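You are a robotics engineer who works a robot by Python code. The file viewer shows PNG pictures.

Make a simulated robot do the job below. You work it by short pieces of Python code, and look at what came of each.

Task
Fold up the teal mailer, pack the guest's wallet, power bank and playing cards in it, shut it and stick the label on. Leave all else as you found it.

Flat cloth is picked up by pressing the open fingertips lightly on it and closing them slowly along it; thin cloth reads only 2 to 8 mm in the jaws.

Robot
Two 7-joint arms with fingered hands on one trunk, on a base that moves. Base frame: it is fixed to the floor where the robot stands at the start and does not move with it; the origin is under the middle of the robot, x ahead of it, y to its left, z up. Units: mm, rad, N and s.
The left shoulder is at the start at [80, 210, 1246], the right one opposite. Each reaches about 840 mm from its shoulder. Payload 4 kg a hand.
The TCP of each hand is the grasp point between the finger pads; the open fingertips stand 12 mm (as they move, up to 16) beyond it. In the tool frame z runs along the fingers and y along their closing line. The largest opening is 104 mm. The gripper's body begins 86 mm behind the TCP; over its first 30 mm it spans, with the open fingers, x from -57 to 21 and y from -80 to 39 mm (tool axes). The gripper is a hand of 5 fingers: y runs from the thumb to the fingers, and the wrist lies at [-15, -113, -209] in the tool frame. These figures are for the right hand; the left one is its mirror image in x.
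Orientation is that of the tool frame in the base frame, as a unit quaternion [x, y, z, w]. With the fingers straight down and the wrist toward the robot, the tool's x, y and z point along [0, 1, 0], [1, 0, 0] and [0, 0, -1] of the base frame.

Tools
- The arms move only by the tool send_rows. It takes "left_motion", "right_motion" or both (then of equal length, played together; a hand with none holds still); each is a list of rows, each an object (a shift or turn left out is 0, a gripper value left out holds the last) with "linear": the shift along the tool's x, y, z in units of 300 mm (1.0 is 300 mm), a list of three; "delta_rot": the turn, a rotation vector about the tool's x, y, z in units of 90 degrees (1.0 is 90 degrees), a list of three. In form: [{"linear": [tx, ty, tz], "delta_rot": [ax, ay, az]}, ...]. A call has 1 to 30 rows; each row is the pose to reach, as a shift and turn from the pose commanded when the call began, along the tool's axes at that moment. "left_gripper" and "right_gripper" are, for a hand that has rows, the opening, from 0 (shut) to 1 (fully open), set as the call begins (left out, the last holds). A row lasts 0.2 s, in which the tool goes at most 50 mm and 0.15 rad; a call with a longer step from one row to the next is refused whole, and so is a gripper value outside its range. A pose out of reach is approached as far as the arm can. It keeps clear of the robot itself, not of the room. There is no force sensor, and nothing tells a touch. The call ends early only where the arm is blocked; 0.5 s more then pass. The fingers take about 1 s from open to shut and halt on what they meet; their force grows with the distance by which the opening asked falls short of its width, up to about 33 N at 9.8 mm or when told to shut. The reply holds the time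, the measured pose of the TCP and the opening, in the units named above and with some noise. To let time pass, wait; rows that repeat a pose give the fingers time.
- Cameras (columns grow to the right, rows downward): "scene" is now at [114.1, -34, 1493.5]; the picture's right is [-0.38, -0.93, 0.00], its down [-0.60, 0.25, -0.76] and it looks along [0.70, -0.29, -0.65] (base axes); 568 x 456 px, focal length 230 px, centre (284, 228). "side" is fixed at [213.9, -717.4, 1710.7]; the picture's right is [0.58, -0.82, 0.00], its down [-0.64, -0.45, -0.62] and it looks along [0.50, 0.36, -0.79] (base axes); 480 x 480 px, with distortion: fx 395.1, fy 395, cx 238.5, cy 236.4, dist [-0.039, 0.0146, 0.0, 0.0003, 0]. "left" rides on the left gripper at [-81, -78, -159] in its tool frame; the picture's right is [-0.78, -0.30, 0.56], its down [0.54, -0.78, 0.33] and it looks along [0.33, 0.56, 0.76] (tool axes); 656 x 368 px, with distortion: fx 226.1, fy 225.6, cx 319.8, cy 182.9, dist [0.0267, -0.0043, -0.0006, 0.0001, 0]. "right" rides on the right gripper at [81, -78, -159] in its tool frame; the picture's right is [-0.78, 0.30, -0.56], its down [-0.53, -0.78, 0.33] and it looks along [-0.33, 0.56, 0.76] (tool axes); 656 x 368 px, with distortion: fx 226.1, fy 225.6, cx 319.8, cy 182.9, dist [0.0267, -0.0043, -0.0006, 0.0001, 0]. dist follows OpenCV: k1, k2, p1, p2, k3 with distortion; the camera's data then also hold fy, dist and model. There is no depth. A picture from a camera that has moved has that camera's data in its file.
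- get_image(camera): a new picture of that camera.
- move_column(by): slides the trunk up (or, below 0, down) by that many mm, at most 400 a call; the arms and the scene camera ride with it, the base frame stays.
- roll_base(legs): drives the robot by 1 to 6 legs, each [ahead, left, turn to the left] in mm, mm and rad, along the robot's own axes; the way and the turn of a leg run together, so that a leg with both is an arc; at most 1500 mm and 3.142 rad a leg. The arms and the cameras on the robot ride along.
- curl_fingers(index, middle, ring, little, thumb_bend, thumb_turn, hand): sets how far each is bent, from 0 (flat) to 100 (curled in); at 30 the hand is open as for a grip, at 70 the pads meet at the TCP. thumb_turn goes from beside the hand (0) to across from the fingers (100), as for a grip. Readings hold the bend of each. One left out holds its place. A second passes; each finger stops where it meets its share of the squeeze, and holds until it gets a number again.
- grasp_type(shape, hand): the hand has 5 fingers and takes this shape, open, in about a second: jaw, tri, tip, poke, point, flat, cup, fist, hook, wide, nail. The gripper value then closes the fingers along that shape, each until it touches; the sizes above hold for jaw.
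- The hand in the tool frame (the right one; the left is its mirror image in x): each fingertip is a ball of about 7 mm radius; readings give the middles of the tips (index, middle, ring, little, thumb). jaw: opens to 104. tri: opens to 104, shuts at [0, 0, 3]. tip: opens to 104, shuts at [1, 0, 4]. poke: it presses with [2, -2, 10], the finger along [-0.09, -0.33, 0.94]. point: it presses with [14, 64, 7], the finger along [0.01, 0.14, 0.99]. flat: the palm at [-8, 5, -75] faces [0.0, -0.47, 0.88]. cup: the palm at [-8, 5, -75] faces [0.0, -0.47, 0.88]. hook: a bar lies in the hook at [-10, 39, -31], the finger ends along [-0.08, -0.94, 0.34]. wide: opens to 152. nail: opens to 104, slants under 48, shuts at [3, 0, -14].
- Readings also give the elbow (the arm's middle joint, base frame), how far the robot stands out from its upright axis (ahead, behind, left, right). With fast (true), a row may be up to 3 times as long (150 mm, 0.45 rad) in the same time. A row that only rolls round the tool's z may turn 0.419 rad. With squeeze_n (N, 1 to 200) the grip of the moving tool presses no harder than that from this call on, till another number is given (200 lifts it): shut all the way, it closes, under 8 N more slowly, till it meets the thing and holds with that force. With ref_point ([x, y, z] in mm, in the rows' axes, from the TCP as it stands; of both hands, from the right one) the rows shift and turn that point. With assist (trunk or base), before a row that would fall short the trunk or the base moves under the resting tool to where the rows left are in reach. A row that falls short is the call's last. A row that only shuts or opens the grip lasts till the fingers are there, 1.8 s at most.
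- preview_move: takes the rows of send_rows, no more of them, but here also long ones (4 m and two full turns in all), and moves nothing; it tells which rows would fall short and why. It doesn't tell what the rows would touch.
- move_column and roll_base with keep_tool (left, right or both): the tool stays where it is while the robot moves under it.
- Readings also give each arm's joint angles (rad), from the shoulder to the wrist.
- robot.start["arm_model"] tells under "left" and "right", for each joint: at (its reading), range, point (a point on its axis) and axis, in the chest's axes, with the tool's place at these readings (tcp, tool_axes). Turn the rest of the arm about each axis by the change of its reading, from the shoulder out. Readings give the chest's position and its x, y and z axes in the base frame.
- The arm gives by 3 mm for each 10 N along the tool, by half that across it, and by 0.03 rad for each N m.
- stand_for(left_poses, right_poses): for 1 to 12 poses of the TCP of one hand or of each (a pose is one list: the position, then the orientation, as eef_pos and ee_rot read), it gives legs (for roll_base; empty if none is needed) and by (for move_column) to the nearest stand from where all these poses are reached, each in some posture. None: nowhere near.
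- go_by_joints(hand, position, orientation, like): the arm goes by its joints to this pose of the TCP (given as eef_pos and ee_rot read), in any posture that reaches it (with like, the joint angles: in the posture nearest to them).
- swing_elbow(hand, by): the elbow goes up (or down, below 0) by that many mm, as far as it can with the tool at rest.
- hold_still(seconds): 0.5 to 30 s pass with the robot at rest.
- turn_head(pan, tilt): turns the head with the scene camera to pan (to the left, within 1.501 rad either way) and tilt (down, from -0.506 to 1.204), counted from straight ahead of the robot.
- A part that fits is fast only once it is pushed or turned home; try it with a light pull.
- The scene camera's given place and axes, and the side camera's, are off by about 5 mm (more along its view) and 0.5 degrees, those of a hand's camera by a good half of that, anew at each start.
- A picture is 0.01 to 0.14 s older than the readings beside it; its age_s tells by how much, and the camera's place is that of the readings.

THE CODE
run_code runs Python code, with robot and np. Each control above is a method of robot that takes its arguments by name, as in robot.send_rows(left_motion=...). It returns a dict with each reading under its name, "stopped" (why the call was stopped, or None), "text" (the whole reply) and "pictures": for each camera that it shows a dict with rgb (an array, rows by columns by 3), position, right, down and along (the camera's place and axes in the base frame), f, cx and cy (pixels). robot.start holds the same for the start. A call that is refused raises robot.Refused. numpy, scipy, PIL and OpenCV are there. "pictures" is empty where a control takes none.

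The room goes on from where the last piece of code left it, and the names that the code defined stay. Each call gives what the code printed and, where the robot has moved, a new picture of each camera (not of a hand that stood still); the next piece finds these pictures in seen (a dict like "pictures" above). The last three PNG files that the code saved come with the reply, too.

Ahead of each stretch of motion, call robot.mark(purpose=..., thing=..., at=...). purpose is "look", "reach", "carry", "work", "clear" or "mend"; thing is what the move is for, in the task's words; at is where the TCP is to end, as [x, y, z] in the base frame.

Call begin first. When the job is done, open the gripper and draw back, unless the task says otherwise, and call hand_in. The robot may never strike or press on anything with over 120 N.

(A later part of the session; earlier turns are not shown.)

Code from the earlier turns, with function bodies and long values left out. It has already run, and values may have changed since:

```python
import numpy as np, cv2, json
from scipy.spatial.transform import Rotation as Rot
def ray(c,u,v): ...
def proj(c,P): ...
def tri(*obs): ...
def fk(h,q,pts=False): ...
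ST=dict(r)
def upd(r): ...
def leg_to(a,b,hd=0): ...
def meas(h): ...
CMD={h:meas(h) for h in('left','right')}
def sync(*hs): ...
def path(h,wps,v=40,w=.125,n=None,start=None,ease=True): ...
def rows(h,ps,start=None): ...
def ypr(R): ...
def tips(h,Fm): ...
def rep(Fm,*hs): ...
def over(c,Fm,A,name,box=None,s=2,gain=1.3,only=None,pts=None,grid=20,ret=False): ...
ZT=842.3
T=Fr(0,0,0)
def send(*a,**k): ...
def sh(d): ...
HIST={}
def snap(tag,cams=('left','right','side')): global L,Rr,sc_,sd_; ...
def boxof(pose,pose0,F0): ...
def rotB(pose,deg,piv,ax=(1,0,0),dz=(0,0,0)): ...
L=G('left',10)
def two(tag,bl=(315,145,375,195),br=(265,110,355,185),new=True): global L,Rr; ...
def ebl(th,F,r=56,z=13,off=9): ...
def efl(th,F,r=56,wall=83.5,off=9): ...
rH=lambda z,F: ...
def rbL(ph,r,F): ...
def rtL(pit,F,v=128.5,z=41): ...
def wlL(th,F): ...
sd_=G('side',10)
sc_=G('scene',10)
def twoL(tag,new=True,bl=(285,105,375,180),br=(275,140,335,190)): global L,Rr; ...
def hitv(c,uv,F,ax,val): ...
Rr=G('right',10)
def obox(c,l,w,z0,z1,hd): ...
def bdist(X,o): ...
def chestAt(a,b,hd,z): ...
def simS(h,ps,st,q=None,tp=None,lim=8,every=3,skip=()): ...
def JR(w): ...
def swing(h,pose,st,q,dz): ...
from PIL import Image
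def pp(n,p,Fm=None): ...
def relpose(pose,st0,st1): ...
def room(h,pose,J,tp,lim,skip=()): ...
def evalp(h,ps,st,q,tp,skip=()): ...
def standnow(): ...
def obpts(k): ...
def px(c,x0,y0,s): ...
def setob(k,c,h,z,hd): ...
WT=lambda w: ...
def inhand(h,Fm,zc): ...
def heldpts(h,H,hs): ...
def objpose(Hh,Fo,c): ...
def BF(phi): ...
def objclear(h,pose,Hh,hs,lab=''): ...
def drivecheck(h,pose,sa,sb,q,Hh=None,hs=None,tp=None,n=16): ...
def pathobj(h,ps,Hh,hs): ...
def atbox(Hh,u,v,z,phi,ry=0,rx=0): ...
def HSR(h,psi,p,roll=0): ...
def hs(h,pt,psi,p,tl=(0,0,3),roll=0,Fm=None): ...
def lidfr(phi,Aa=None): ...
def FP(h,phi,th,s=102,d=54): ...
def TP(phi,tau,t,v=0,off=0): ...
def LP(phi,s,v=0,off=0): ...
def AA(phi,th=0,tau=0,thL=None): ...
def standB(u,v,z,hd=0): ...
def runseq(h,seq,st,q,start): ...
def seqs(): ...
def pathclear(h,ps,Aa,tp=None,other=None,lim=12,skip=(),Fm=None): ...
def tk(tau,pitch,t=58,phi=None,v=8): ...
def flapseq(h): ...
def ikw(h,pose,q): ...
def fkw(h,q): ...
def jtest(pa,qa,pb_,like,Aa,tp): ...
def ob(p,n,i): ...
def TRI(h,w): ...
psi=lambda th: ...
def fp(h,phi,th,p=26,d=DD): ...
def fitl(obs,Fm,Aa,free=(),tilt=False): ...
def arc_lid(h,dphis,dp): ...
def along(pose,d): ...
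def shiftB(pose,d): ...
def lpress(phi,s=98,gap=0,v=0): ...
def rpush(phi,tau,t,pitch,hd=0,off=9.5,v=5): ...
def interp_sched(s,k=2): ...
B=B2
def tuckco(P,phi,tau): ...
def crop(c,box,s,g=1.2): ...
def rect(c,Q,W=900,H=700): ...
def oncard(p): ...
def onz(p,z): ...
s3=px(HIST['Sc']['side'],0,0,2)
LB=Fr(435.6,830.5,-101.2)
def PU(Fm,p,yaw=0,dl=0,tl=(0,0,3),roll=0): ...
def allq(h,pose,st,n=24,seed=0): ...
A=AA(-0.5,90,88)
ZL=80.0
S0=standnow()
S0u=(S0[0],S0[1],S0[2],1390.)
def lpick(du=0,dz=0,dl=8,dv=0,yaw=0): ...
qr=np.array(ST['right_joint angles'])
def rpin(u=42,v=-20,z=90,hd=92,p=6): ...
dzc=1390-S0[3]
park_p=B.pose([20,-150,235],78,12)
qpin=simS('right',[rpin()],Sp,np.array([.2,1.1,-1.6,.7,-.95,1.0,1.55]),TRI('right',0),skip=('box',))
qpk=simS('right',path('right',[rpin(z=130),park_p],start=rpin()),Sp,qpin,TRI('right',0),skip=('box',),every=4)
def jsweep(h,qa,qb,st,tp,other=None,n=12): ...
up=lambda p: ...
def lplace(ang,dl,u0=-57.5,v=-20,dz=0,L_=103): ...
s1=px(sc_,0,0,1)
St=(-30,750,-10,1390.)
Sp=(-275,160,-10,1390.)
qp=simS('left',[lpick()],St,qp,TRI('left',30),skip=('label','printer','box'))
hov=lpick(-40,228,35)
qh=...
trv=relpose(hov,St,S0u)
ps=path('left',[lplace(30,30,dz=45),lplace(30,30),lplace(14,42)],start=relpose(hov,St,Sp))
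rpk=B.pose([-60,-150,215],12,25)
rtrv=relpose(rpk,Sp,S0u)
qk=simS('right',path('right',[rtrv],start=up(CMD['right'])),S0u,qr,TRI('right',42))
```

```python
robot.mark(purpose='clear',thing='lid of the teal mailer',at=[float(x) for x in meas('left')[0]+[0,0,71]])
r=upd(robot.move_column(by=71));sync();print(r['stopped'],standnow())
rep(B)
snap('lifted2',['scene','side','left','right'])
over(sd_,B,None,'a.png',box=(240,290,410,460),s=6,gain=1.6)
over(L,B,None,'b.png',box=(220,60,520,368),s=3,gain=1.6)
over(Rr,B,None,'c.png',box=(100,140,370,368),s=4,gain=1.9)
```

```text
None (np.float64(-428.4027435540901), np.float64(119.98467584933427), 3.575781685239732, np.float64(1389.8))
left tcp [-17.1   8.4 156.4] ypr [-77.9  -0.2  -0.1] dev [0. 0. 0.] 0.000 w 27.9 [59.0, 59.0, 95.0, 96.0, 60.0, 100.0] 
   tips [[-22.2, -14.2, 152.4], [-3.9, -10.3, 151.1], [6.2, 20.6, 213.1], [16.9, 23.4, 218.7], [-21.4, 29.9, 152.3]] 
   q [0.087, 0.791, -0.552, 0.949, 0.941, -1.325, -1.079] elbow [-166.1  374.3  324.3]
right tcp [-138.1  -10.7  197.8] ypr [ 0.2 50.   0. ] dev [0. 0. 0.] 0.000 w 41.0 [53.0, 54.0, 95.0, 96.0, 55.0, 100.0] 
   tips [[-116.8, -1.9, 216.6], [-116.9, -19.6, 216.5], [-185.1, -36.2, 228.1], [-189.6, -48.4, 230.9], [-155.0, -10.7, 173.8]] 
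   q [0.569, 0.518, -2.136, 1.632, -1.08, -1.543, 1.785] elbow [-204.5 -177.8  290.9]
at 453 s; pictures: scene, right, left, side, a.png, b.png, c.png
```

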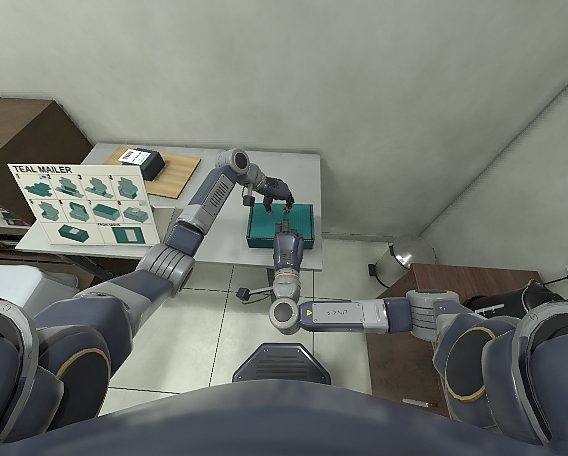

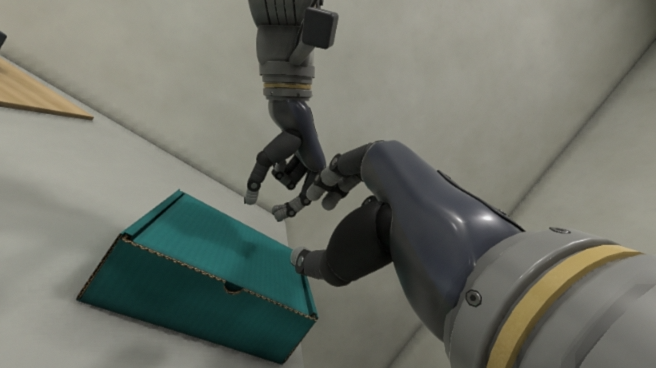

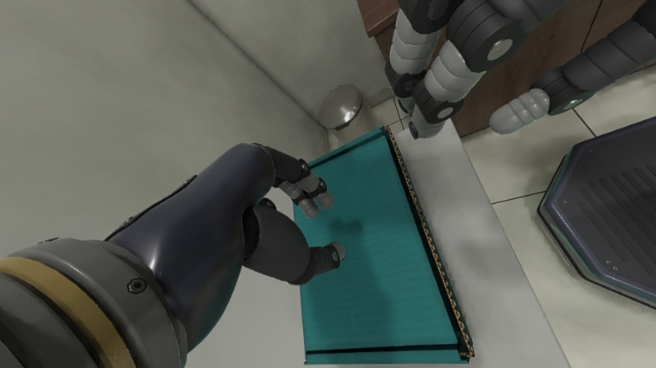

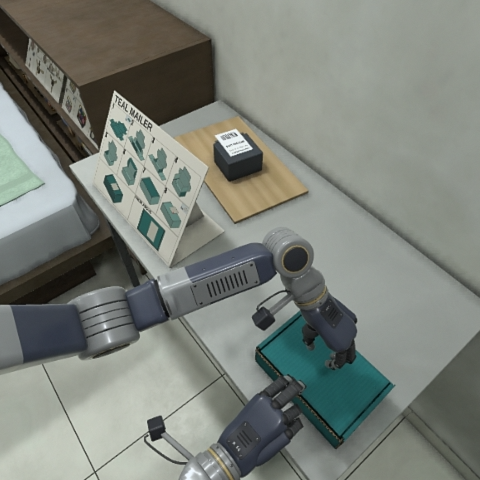

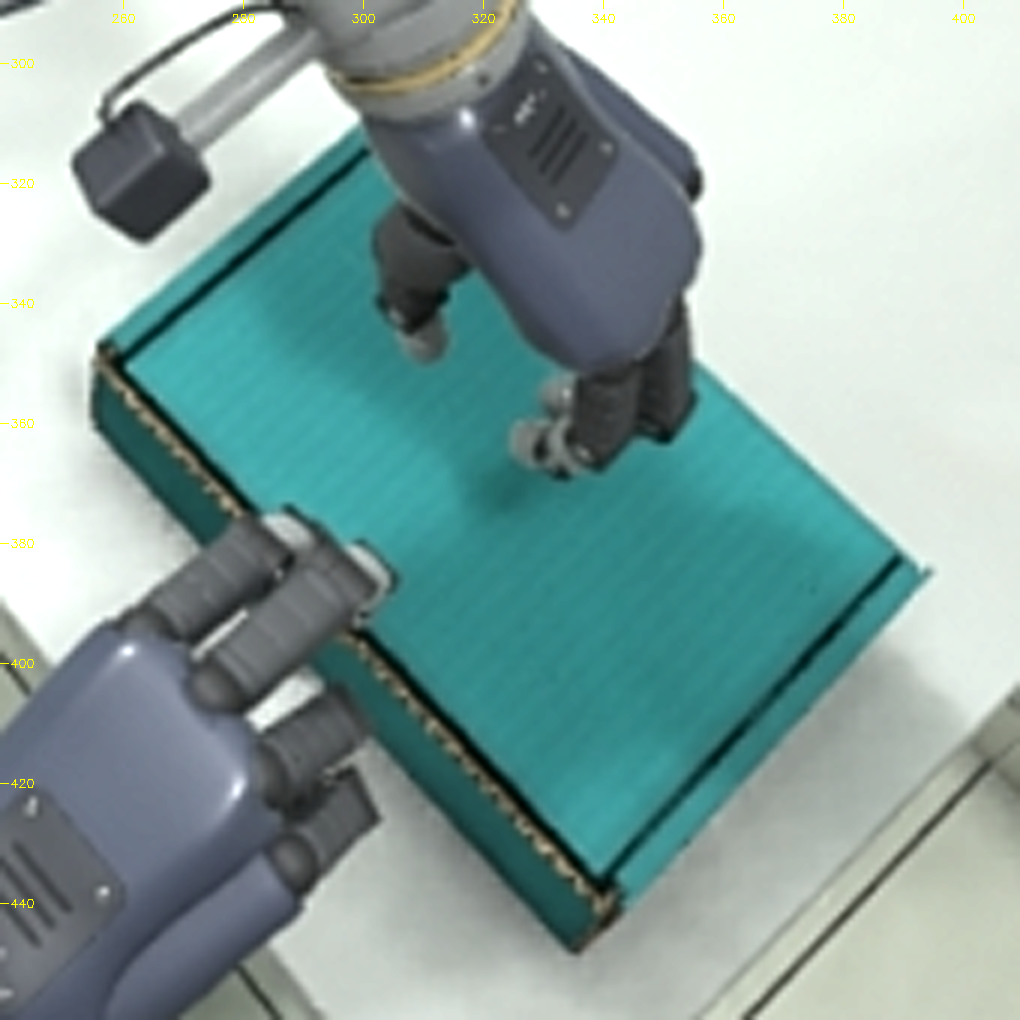

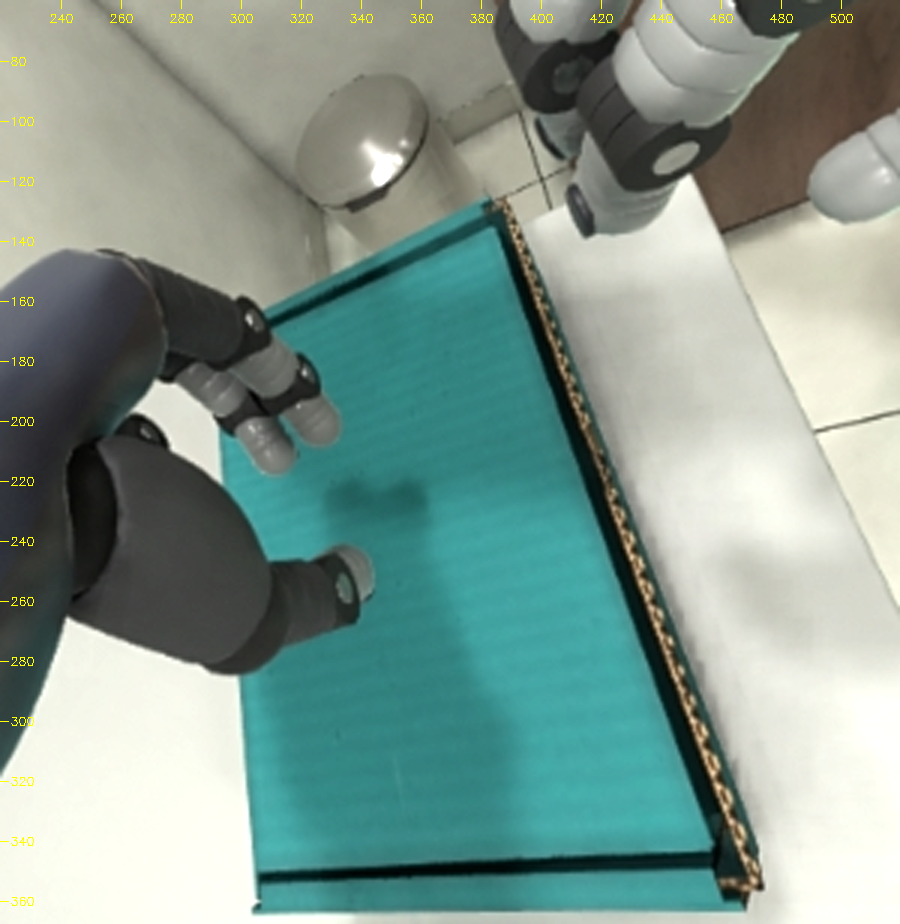

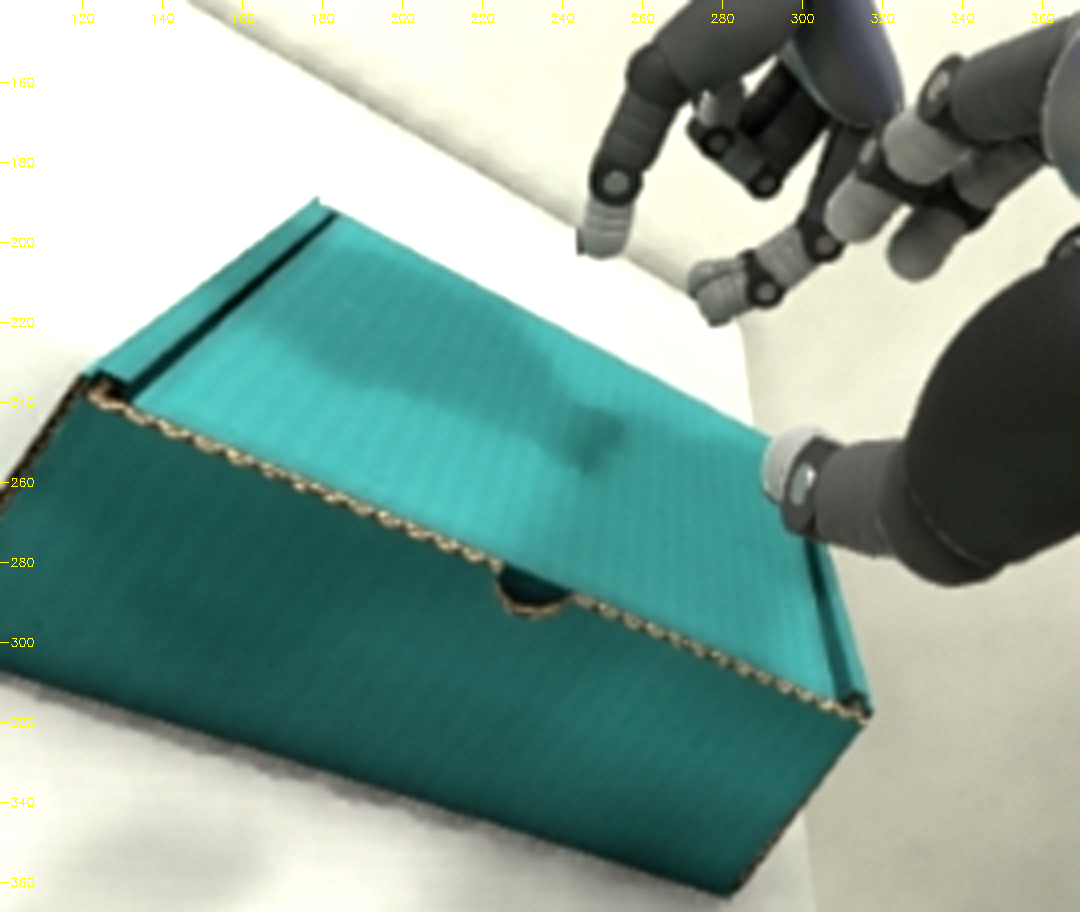

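```python
S0u=standnow();trv=relpose(hov,St,S0u);rtrv=relpose(rpk,Sp,S0u)
qa=np.array(ST['left_joint angles'])
wp=[fkw('left',qa+(qh-qa)*t) for t in(.25,.5,.75)]
wp=[(CMD['left'][0]+(trv[0]-CMD['left'][0])*s+[0,0,dz],w[1]) for w,s,dz in zip(wp,(.25,.5,.75),(45,50,30))]
pl=path('left',wp+[trv],w=.14)
pr=path('right',[rtrv],n=10)
print(len(pl));simS('left',pl,None,tp=TRI('left',30))
simS('right',pr,None,tp=TRI('right',42))
print(pathclear('left',pl,A,TRI('left',30),other=(pr,TRI('right',42)),lim=20))
pv=robot.preview_move(left_motion=rows('left',pl));print(pv['text'][:600])
```

```text
23
0 e0 [0.11, 0.78, -0.54, 1.0, 0.93, -1.35, -1.0] el [-170.  380.  322.] wr [112. 293. 377.] {}
3 e0 [0.24, 0.7, -0.46, 1.29, 0.88, -1.49, -0.57] el [-196.  397.  306.] wr [ 74. 345. 427.] {}
6 e0 [0.32, 0.67, -0.38, 1.45, 0.83, -1.64, -0.18] el [-208.  406.  301.] wr [ 47. 387. 460.] {}
9 e0 [0.37, 0.66, -0.31, 1.53, 0.79, -1.78, 0.18] el [-214.  412.  298.] wr [ 25. 422. 480.] {}
12 e0 [0.41, 0.67, -0.25, 1.58, 0.73, -1.94, 0.52] el [-215.  417.  299.] wr [ 10. 447. 496.] {}
15 e0 [0.66, 0.73, -0.52, 1.6, 0.87, -1.98, 0.97] el [-231.  466.  312.] wr [ -2. 469. 507.] {}
18 e0 [0.89, 0.85, -0.8, 1.63, 1.06, -1.98, 1.44] el [-250.  519.  338.] wr [-12. 484. 518.] {}
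21 e0 [1.03, 0.97, -0.98, 1.62, 1.24, -1.98, 1.87] el [-267.  557.  369.] wr [-17. 499. 526.] {}
22 e0 [1.04, 0.99, -1.0, 1.62, 1.26, -1.98, 1.93] el [-269.  561.  374.] wr [-18. 501. 527.] {}
0 e0 [0.61, 0.56, -2.18, 1.68, -1.04, -1.52, 1.78] el [-203. -187.  300.] wr [-222.  110.  253.] {}
3 e0 [0.8, 0.78, -2.36, 1.91, -0.85, -1.4, 1.75] el [-184. -242.  344.] wr [-220.   52.  292.] {}
6 e0 [0.92, 1.02, -2.43, 2.09, -0.66, -1.21, 1.75] el [-176. -292.  403.] wr [-210.   -2.  329.] {}
9 e0 [0.99, 1.23, -2.44, 2.18, -0.51, -0.99, 1.76] el [-176. -323.  463.] wr [-196.  -42.  357.] {}
{}
every row is in reach
left fingertips at the last pose, as now bent (base frame): [[487.0, -422.0, 1137.0], [469.0, -418.0, 1137.0], [462.0, -381.0, 1194.0], [452.0, -375.0, 1198.0], [472.0, -444.0, 1172.0]]
at 453 s; pictures: scene, side
```

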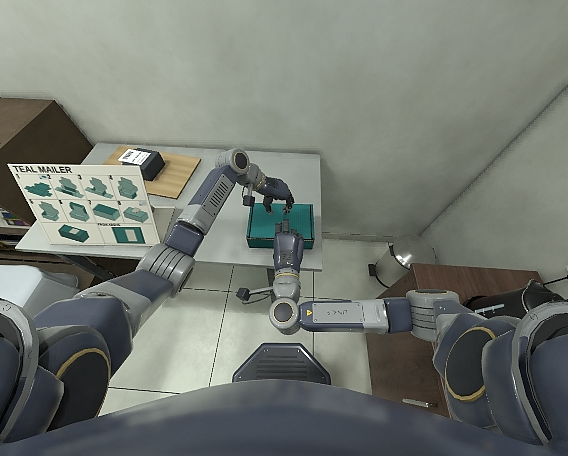

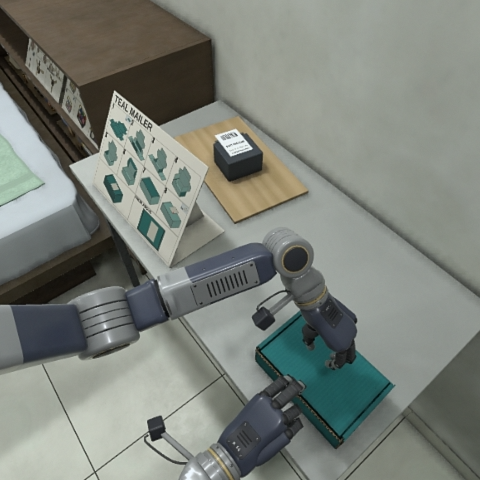

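```python
jsweep('left',qa,qh,S0u,TRI('left',28),other=(meas('right'),TRI('right',42)),n=6)
robot.mark(purpose='reach',thing='label',at=[float(x) for x in trv[0]])
r=upd(robot.go_by_joints(hand='left',position=[float(x) for x in trv[0]],orientation=[float(x) for x in Rot.from_matrix(trv[1]).as_quat()],like=[float(x) for x in qh]));print(r['stopped']);CMD['left']=trv
rep(T,'left')
assert r['stopped'] is None
robot.mark(purpose='clear',thing='teal mailer',at=[float(x) for x in rtrv[0]])
r=send(right=pr)
rep(T,'right')
print(drivecheck('left',meas('left'),standnow(),St,np.array(ST['left_joint angles']),tp=TRI('left',30)),drivecheck('right',meas('right'),standnow(),St,np.array(ST['right_joint angles']),tp=TRI('right',42)))
print(leg_to(*St[:3]))
```

```text
0.00 [-18.   8. 159.] el [-166.  376.  325.] wr [116. 283. 369.] {} {}
0.20 [  7.  36. 260.] el [-145.  435.  367.] wr [121. 327. 457.] {} {}
0.40 [ -4.  70. 325.] el [-148.  499.  417.] wr [103. 367. 517.] {} {}
0.60 [-34. 112. 350.] el [-176.  557.  472.] wr [ 73. 406. 544.] {} {}
0.80 [-77. 168. 342.] el [-225.  601.  530.] wr [ 35. 449. 544.] {} {}
1.00 [-138.  239.  314.] el [-286.  623.  588.] wr [-18. 501. 527.] {} {}
None
left tcp [  2.1 393.7 314.7] ypr [ 92.5 -55.1   0.1] dev [ 0.5 -1.7  0.7] 0.003 w 27.9 [59.0, 59.0, 95.0, 96.0, 60.0, 100.0] 
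   tips [[11.4, 402.9, 295.2], [-7.3, 401.1, 294.4], [-24.9, 434.9, 353.2], [-36.1, 438.8, 356.8], [2.5, 377.7, 330.3]] 
   q [1.189, 1.639, -1.71, 1.627, 1.929, -1.312, 1.918] elbow [-291.   623.1  571.1]
right tcp [-34.4  59.8 215.2] ypr [27.6 24.9  0.2] dev [-0.9 -0.5  0.4] 0.005 w 41.0 [53.0, 54.0, 95.0, 96.0, 55.0, 100.0] 
   tips [[-14.2, 80.2, 223.2], [-6.2, 64.4, 223.1], [-48.9, 23.4, 262.5], [-45.9, 11.3, 266.9], [-57.0, 48.0, 200.6]] 
   q [1.002, 1.222, -2.445, 2.185, -0.517, -0.997, 1.761] elbow [-178.2 -321.9  461.1]
{'idxP:card': 26, 'idxD:card': 26, 'midP:card': 27, 'midD:card': 27} {}
[365.39390616100536, 656.3631150936689, -0.23694208893937782]
at 461 s; pictures: scene, right, left, side
```

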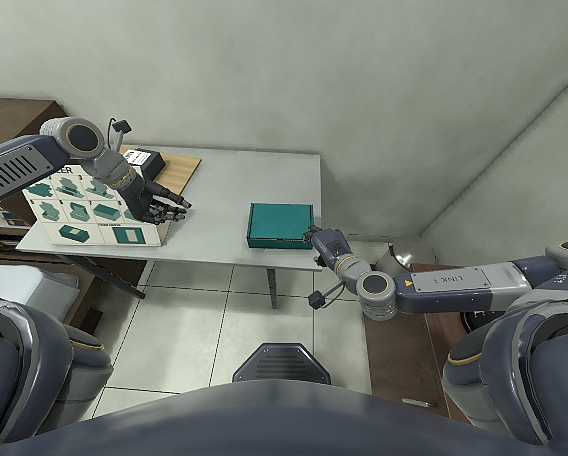

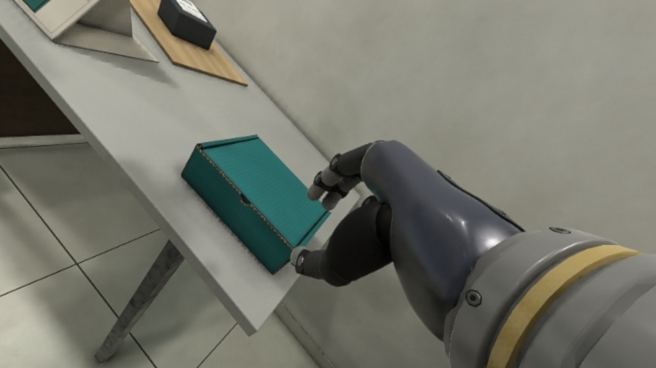

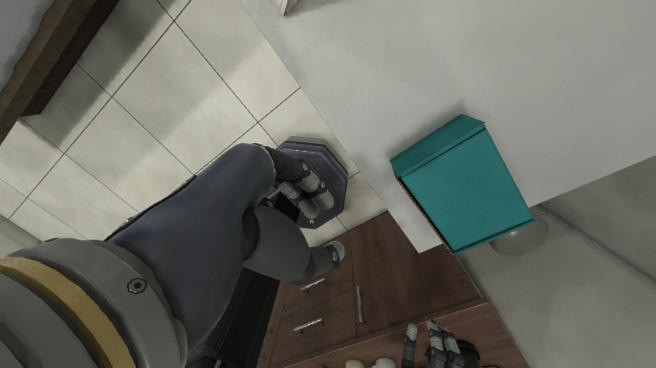

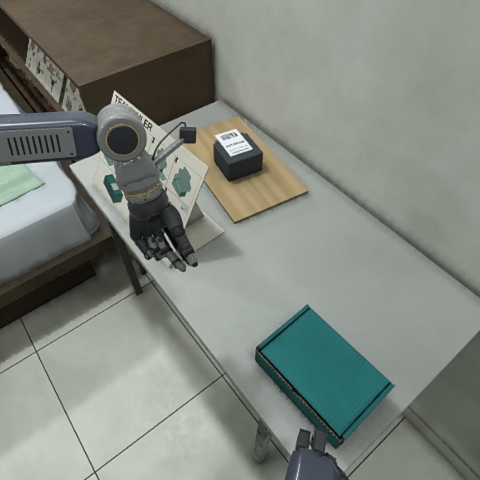

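```python
c1=HIST['lifted2']['scene'];c2=HIST['lifted2']['side']
Image.fromarray(crop(c1,(0,140,200,270),5)).save('a.png')
for o in [((c1,135,164),px(c2,65,85,6)(861,495),px(HIST['Sc']['scene'],0,0,2)(524,516),px(HIST['tray']['scene'],0,0,2)(567,627)),((c1,7,164),px(c2,65,85,6)(296,33),px(HIST['Sc']['scene'],0,0,2)(229,480),px(HIST['tray']['scene'],0,0,2)(199,645))]:
    X,e=tri(*o);print(T.l(X),e)
```

```text
[195.1 616.3 267. ] [5.5, 4.8, 0.3, 1.0]
[ 177.7 1038.9  257.6] [0.4, 0.8, 0.6, 0.6]
at 461 s; pictures: a.png
```

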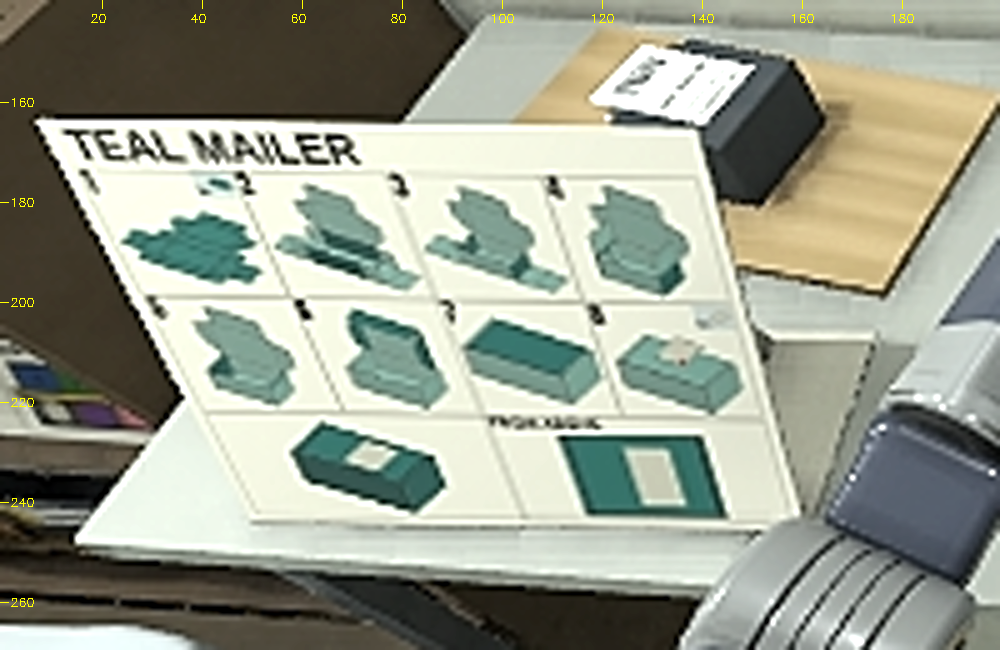

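```python
robot.mark(purpose='reach',thing='label',at=[float(x) for x in hov[0]])
r=upd(robot.roll_base(legs=[leg_to(*St[:3])]));sync();print(r['stopped'],standnow())
rep(T)
snap('printer',['scene','side','left','right'])
LC=np.array([[57.5,38.5,84.5],[57.5,-38.5,84.5],[-57.5,-38.5,84.5],[-57.5,38.5,84.5]])
over(L,B,None,'a.png',s=2,pts=LB.w(LC),gain=1.1)
over(sc_,B,None,'b.png',box=(100,150,340,330),s=4,pts=LB.w(LC),gain=1.0)
```

```text
None (np.float64(-34.70539136191058), np.float64(754.0595333203327), -8.971994028125296, np.float64(1390.7))
left tcp [445.4 927.7 315.1] ypr [ 79.7 -54.9   0.1] dev [0. 0. 0.] 0.000 w 27.9 [59.0, 59.0, 95.0, 96.0, 60.0, 100.0] 
   tips [[456.5, 934.7, 295.7], [437.9, 937.1, 294.9], [428.1, 973.8, 353.7], [418.0, 980.0, 357.3], [442.2, 912.0, 330.6]] 
   q [1.19, 1.639, -1.71, 1.628, 1.929, -1.312, 1.916] elbow [ 214.2 1215.5  571.8]
right tcp [336.2 609.7 215.1] ypr [14.8 24.9  0.2] dev [0. 0. 0.] 0.000 w 41.0 [53.0, 54.0, 95.0, 96.0, 55.0, 100.0] 
   tips [[360.3, 625.1, 223.1], [364.7, 607.9, 223.0], [313.9, 577.3, 262.4], [314.1, 564.9, 266.8], [311.5, 603.2, 200.5]] 
   q [1.004, 1.223, -2.447, 2.185, -0.518, -0.998, 1.761] elbow [109.2 265.9 462.2]
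at 465 s; pictures: scene, right, left, side, a.png, b.png
```

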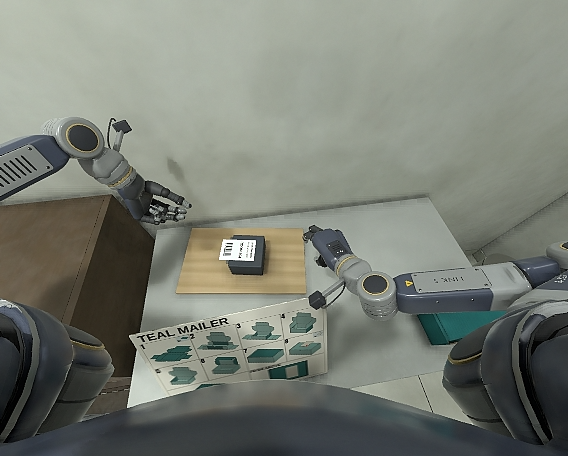

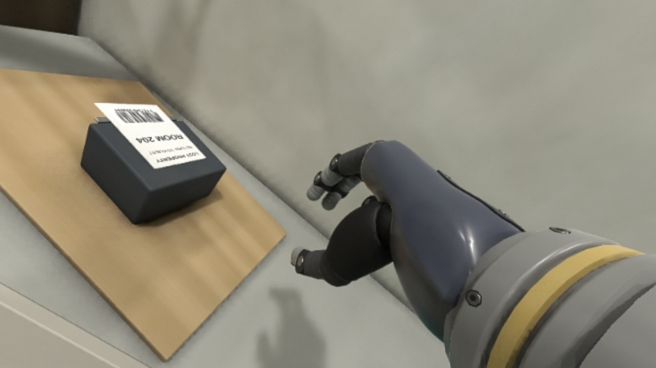

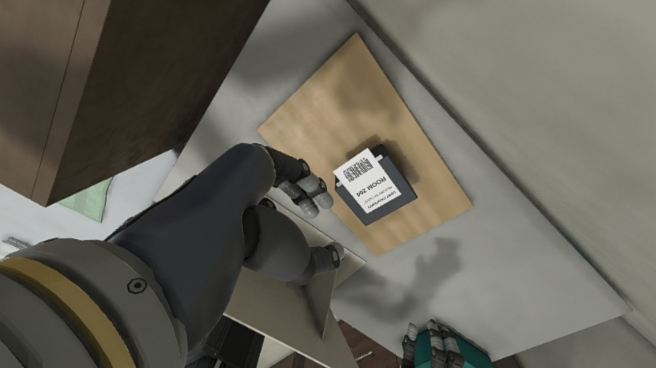

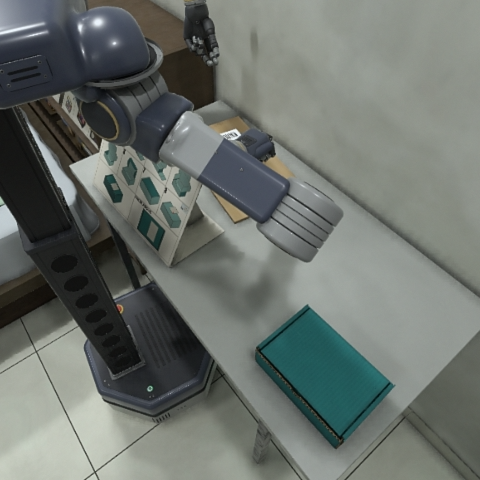

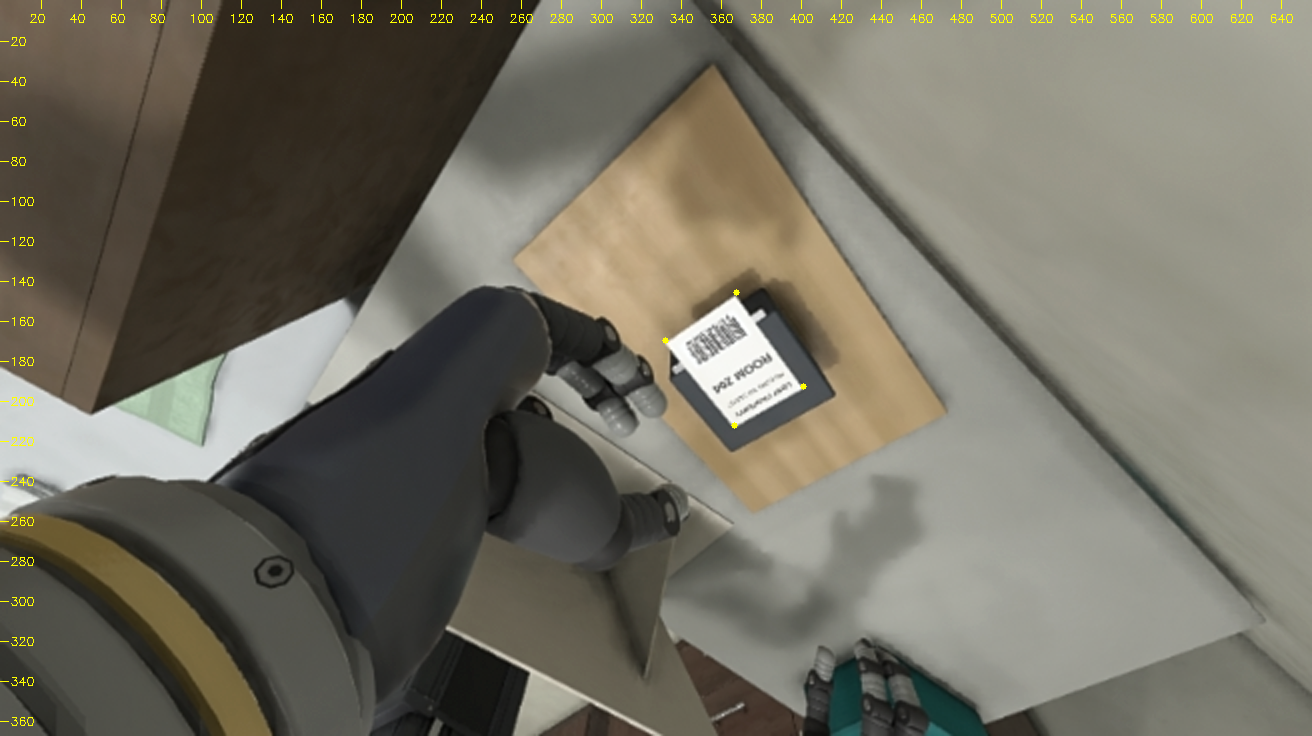

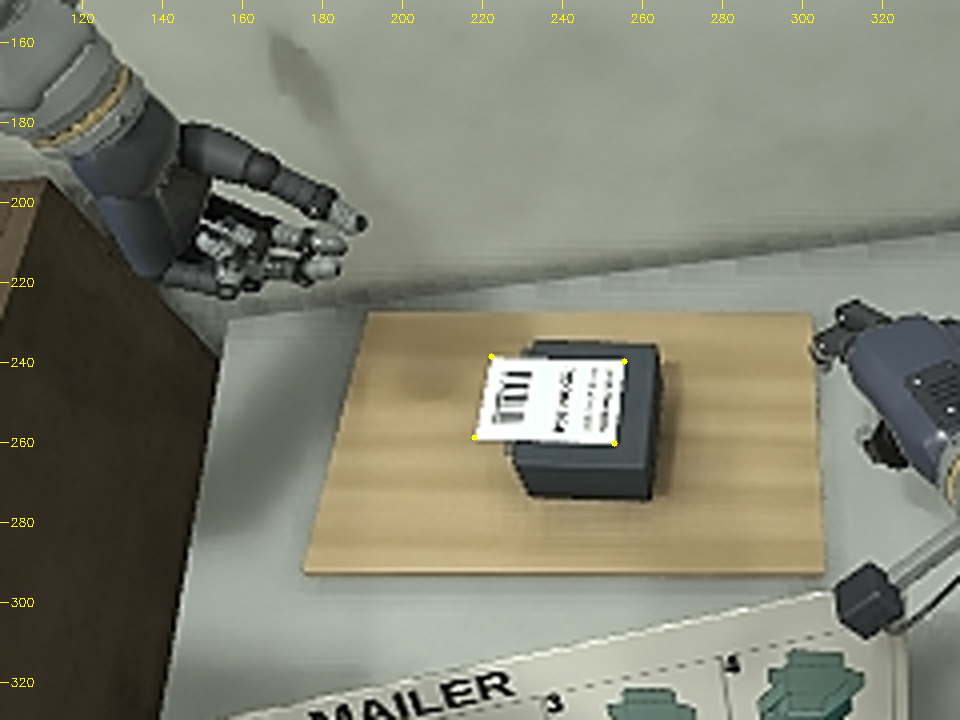

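```python
pl=path('left',[lpick(-48,60,14),lpick(-42,10,9),lpick(-35,0,8)])
simS('left',pl,None,tp=TRI('left',32),skip=('box',),every=3)
robot.mark(purpose='reach',thing='label',at=[float(x) for x in pl[-1][0]])
r=send(left=pl,lg=34/104)
rep(LB,'left')
snap('preLabel',['scene','left','right'])
over(L,B,None,'a.png',box=(280,120,500,340),s=5,pts=LB.w(LC),gain=1.0)
over(Rr,B,None,'b.png',box=(50,50,250,230),s=5,pts=LB.w(LC),gain=1.0)
```

```text
0 e0 [1.19, 1.57, -1.74, 1.58, 1.92, -1.28, 1.86] el [ 213. 1217.  552.] wr [ 454. 1045.  502.] {}
3 e0 [1.17, 1.21, -1.83, 1.25, 1.95, -1.21, 1.47] el [ 208. 1200.  448.] wr [ 470. 1090.  350.] {}
6 e0 [1.03, 0.95, -1.78, 0.81, 2.05, -1.24, 1.11] el [ 219. 1151.  378.] wr [ 474. 1103.  227.] {}
left tcp [-85.    1.1  85.6] ypr [179.8 -82.   -0. ] dev [-1.5  1.1  0.7] 0.004 w 35.0 [57.0, 57.0, 95.0, 96.0, 57.0, 100.0] 
   tips [[-84.1, 9.7, 62.0], [-84.7, -7.9, 62.1], [-140.2, -24.0, 100.7], [-145.7, -35.0, 102.0], [-79.1, 1.1, 109.0]] 
   q [1.04, 0.946, -1.772, 0.826, 2.025, -1.25, 1.117] elbow [ 216.2 1152.1  377. ]
at 467 s; pictures: scene, left, side, a.png, b.png
```

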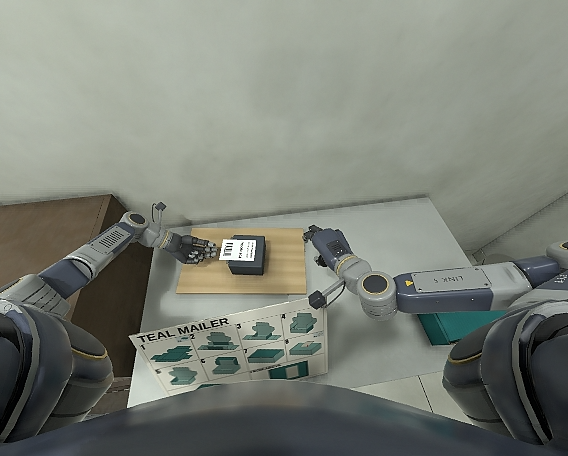

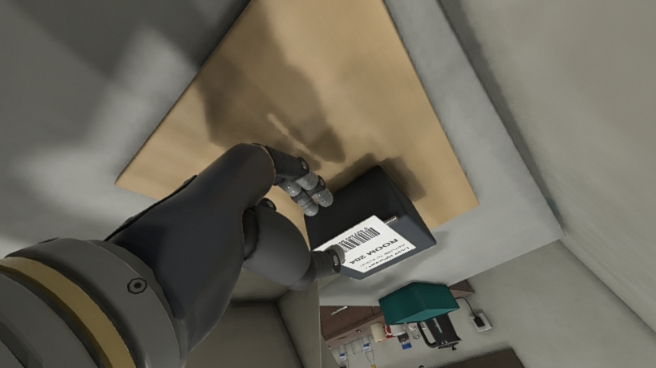

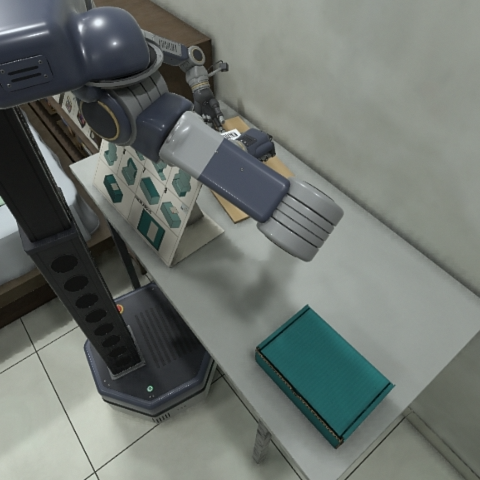

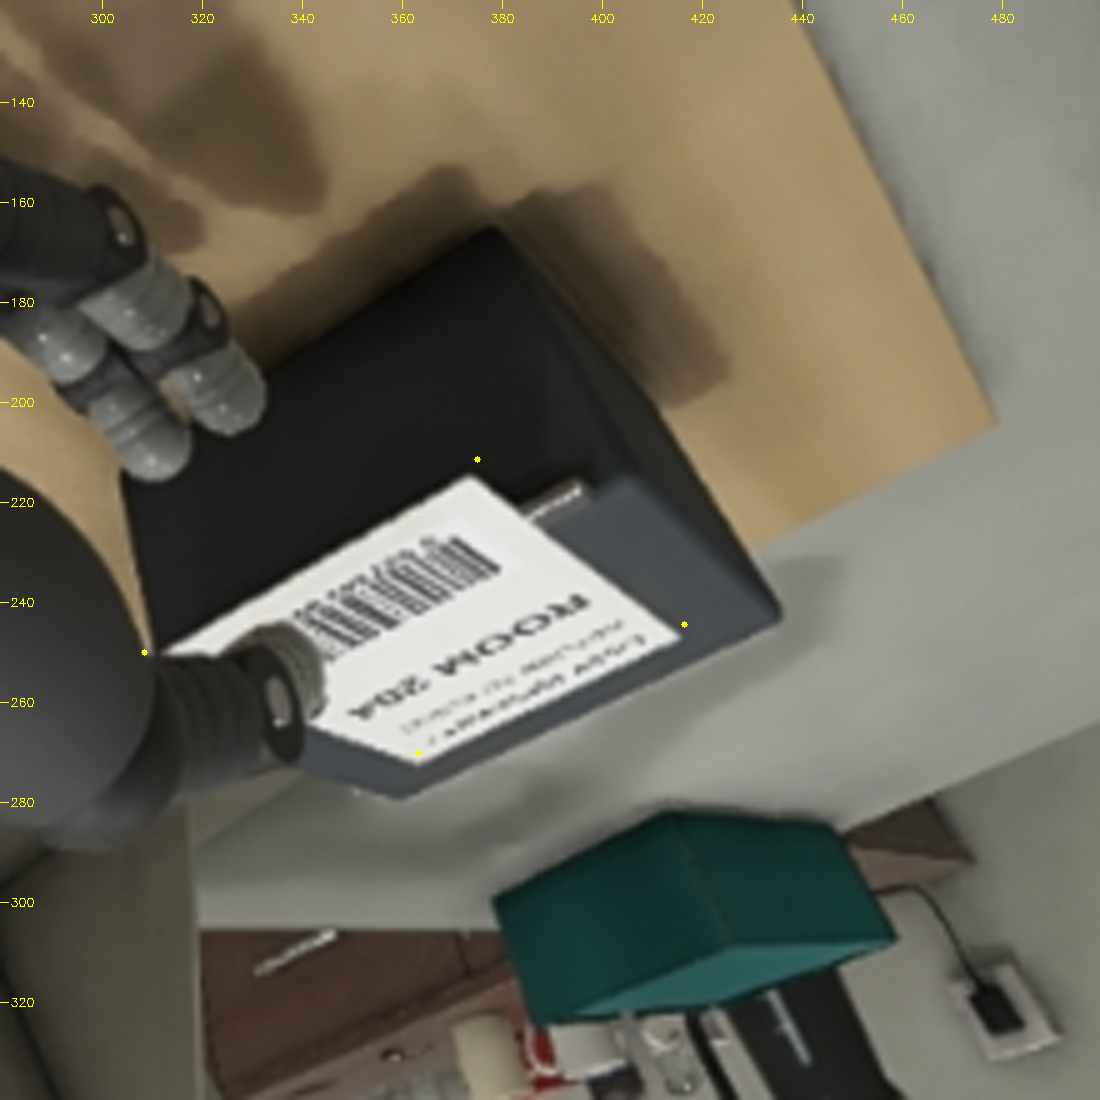

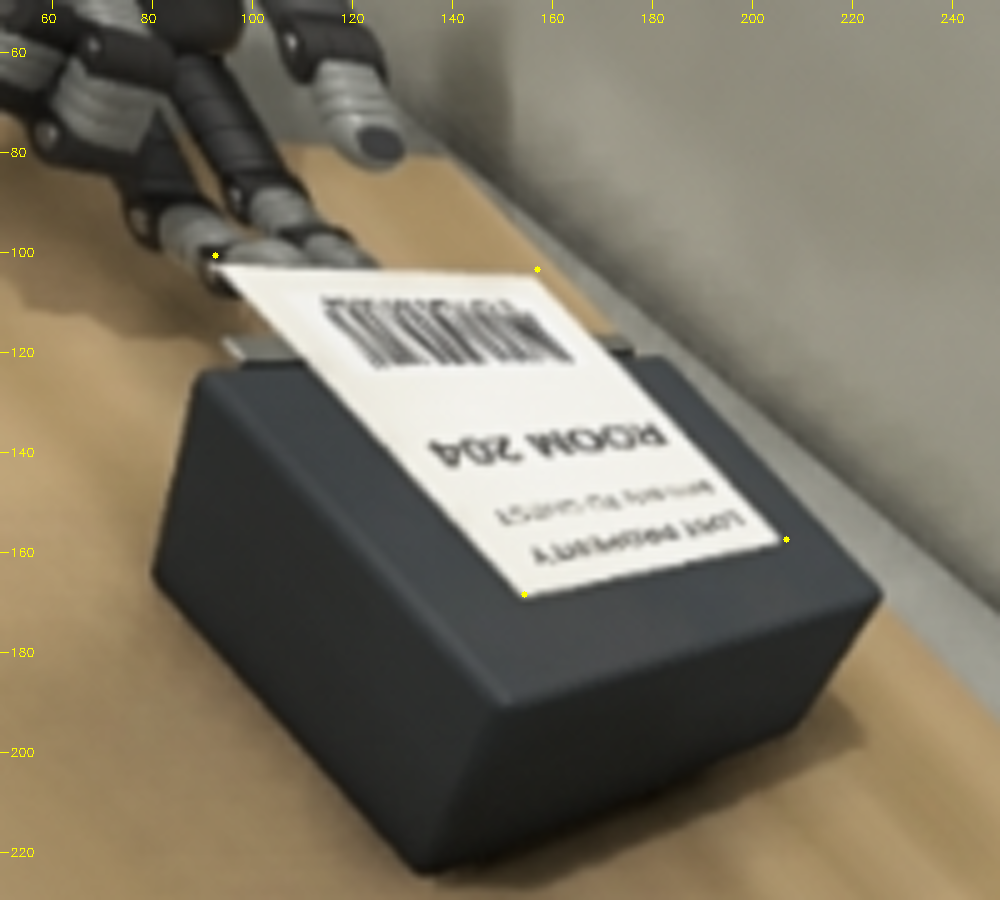

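```python
a_=px(L,280,120,5);b_=px(Rr,50,50,5);c_=px(HIST['printer']['left'],0,0,2)
for nm,o in (('far +v',(a_(682,637),b_(783,541),c_(801,387))),('far -v',(a_(416,765),b_(527,598),c_(735,426))),('near +v',(a_(472,475),b_(535,274),c_(735,296))),('near -v',(b_(214,264),c_(667,343)))):
    X,e=tri(*o);print(nm,LB.l(X).round(1),e)
X,e=tri(a_(583,480),b_(625,338),c_(762,309));print('bar outer +v',LB.l(X).round(1),e)
def onzF(p,z,Fm):
    c0,r_=ray(*p);c0=Fm.l(c0);r_=Fm.R.T@r_;return (c0+(z-c0[2])/r_[2]*r_).round(1)
for z in(85,86,87): print(z,'L near edge',onzF(a_(472,475),z,LB),onzF(a_(165,650),z,LB),'far',onzF(a_(682,637),z,LB),onzF(a_(416,765),z,LB))
for z in(78,81,84): print(z,'bar R',onzF(b_(222,337),z,LB),onzF(b_(625,338),z,LB),'L',onzF(a_(583,480),z,LB))
tp=np.array(ST['left_fingertips']);P,R=meas('left');W=P+tp@R.T
print('thumb in R cam',(proj(Rr,W[[4]])-[50,50]+.5)*5,'in L cam',(proj(L,W[[0,1,4]])-[280,120]+.5)*5)
```

```text
far +v [57.5 36.2 85.8] [1.2, 0.8, 1.3]
far -v [ 58.6 -39.4  85.7] [1.5, 0.8, 1.3]
near +v [-55.3  35.8  85.1] [0.2, 0.5, 0.6]
near -v [-54.9 -39.6  83.8] [0.4, 0.4]
bar outer +v [-30.3  48.   83. ] [0.5, 0.5, 0.8]
85 L near edge [-54.7  35.7  85. ] [-55.3 -35.1  85. ] far [63.2 35.6 85. ] [ 63.3 -42.6  85. ]
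86 L near edge [-56.5  36.1  86. ] [-57.1 -34.   86. ] far [60.3 36.1 86. ] [ 60.3 -41.4  86. ]
87 L near edge [-58.2  36.6  87. ] [-58.8 -32.8  87. ] far [57.3 36.5 87. ] [ 57.4 -40.2  87. ]
78 bar R [-36.5 -47.1  78. ] [-34.9  53.4  78. ] L [-19.3  46.4  78. ]
81 bar R [-33.3 -49.1  81. ] [-31.8  50.2  81. ] L [-25.2  47.4  81. ]
84 bar R [-30.1 -51.1  84. ] [-28.6  46.9  84. ] L [-31.1  48.4  84. ]
thumb in R cam [[367.9 133.3]] in L cam [[230.  386.9]
 [154.4 435.5]
 [275.5 653.6]]
at 467 s; pictures: none, as the robot has not moved
```

```python
g0=lpick(3.2,0.2,8,-2.6)
pl=path('left',[g0],n=3)
robot.mark(purpose='reach',thing='label',at=[float(x) for x in g0[0]])
r=send(left=pl)
rep(LB,'left')
t=tips('left',LB)
assert t[:2,0].max()<-40.5
r=send(left=[g0],lg=0,squeeze_n=10)
rep(LB,'left')
snap('pinchLabel',['scene','left','right'])
over(L,B,None,'a.png',box=(260,130,480,330),s=5,gain=1.2)
over(Rr,B,None,'b.png',box=(50,50,250,230),s=5,pts=LB.w(LC),gain=1.0)
```

```text
left tcp [-47.   -0.6  85.2] ypr [179.9 -82.1   0. ] dev [-1.8  2.   0.1] 0.003 w 35.0 [57.0, 57.0, 95.0, 96.0, 57.0, 100.0] 
   tips [[-46.2, 8.0, 61.6], [-46.7, -9.6, 61.7], [-102.3, -25.8, 100.3], [-107.8, -36.7, 101.5], [-41.3, -0.6, 108.6]] 
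   q [1.045, 0.927, -1.808, 0.935, 1.998, -1.168, 1.208] elbow [ 215.3 1148.4  373.6]
left tcp [-47.   -0.2  85. ] ypr [179.9 -81.9  -0. ] dev [-1.7  2.4 -0.1] 0.002 w 0.4 [71.0, 71.0, 100.0, 100.0, 69.0, 100.0] 
   tips [[-44.5, 8.0, 80.6], [-43.7, -9.3, 80.6], [-109.0, -25.7, 100.3], [-114.4, -36.2, 101.6], [-44.3, -0.4, 91.4]] 
   q [1.047, 0.927, -1.808, 0.937, 1.998, -1.166, 1.208] elbow [ 215.3 1148.4  373.6]
at 472 s; pictures: scene, left, side, a.png, b.png
```

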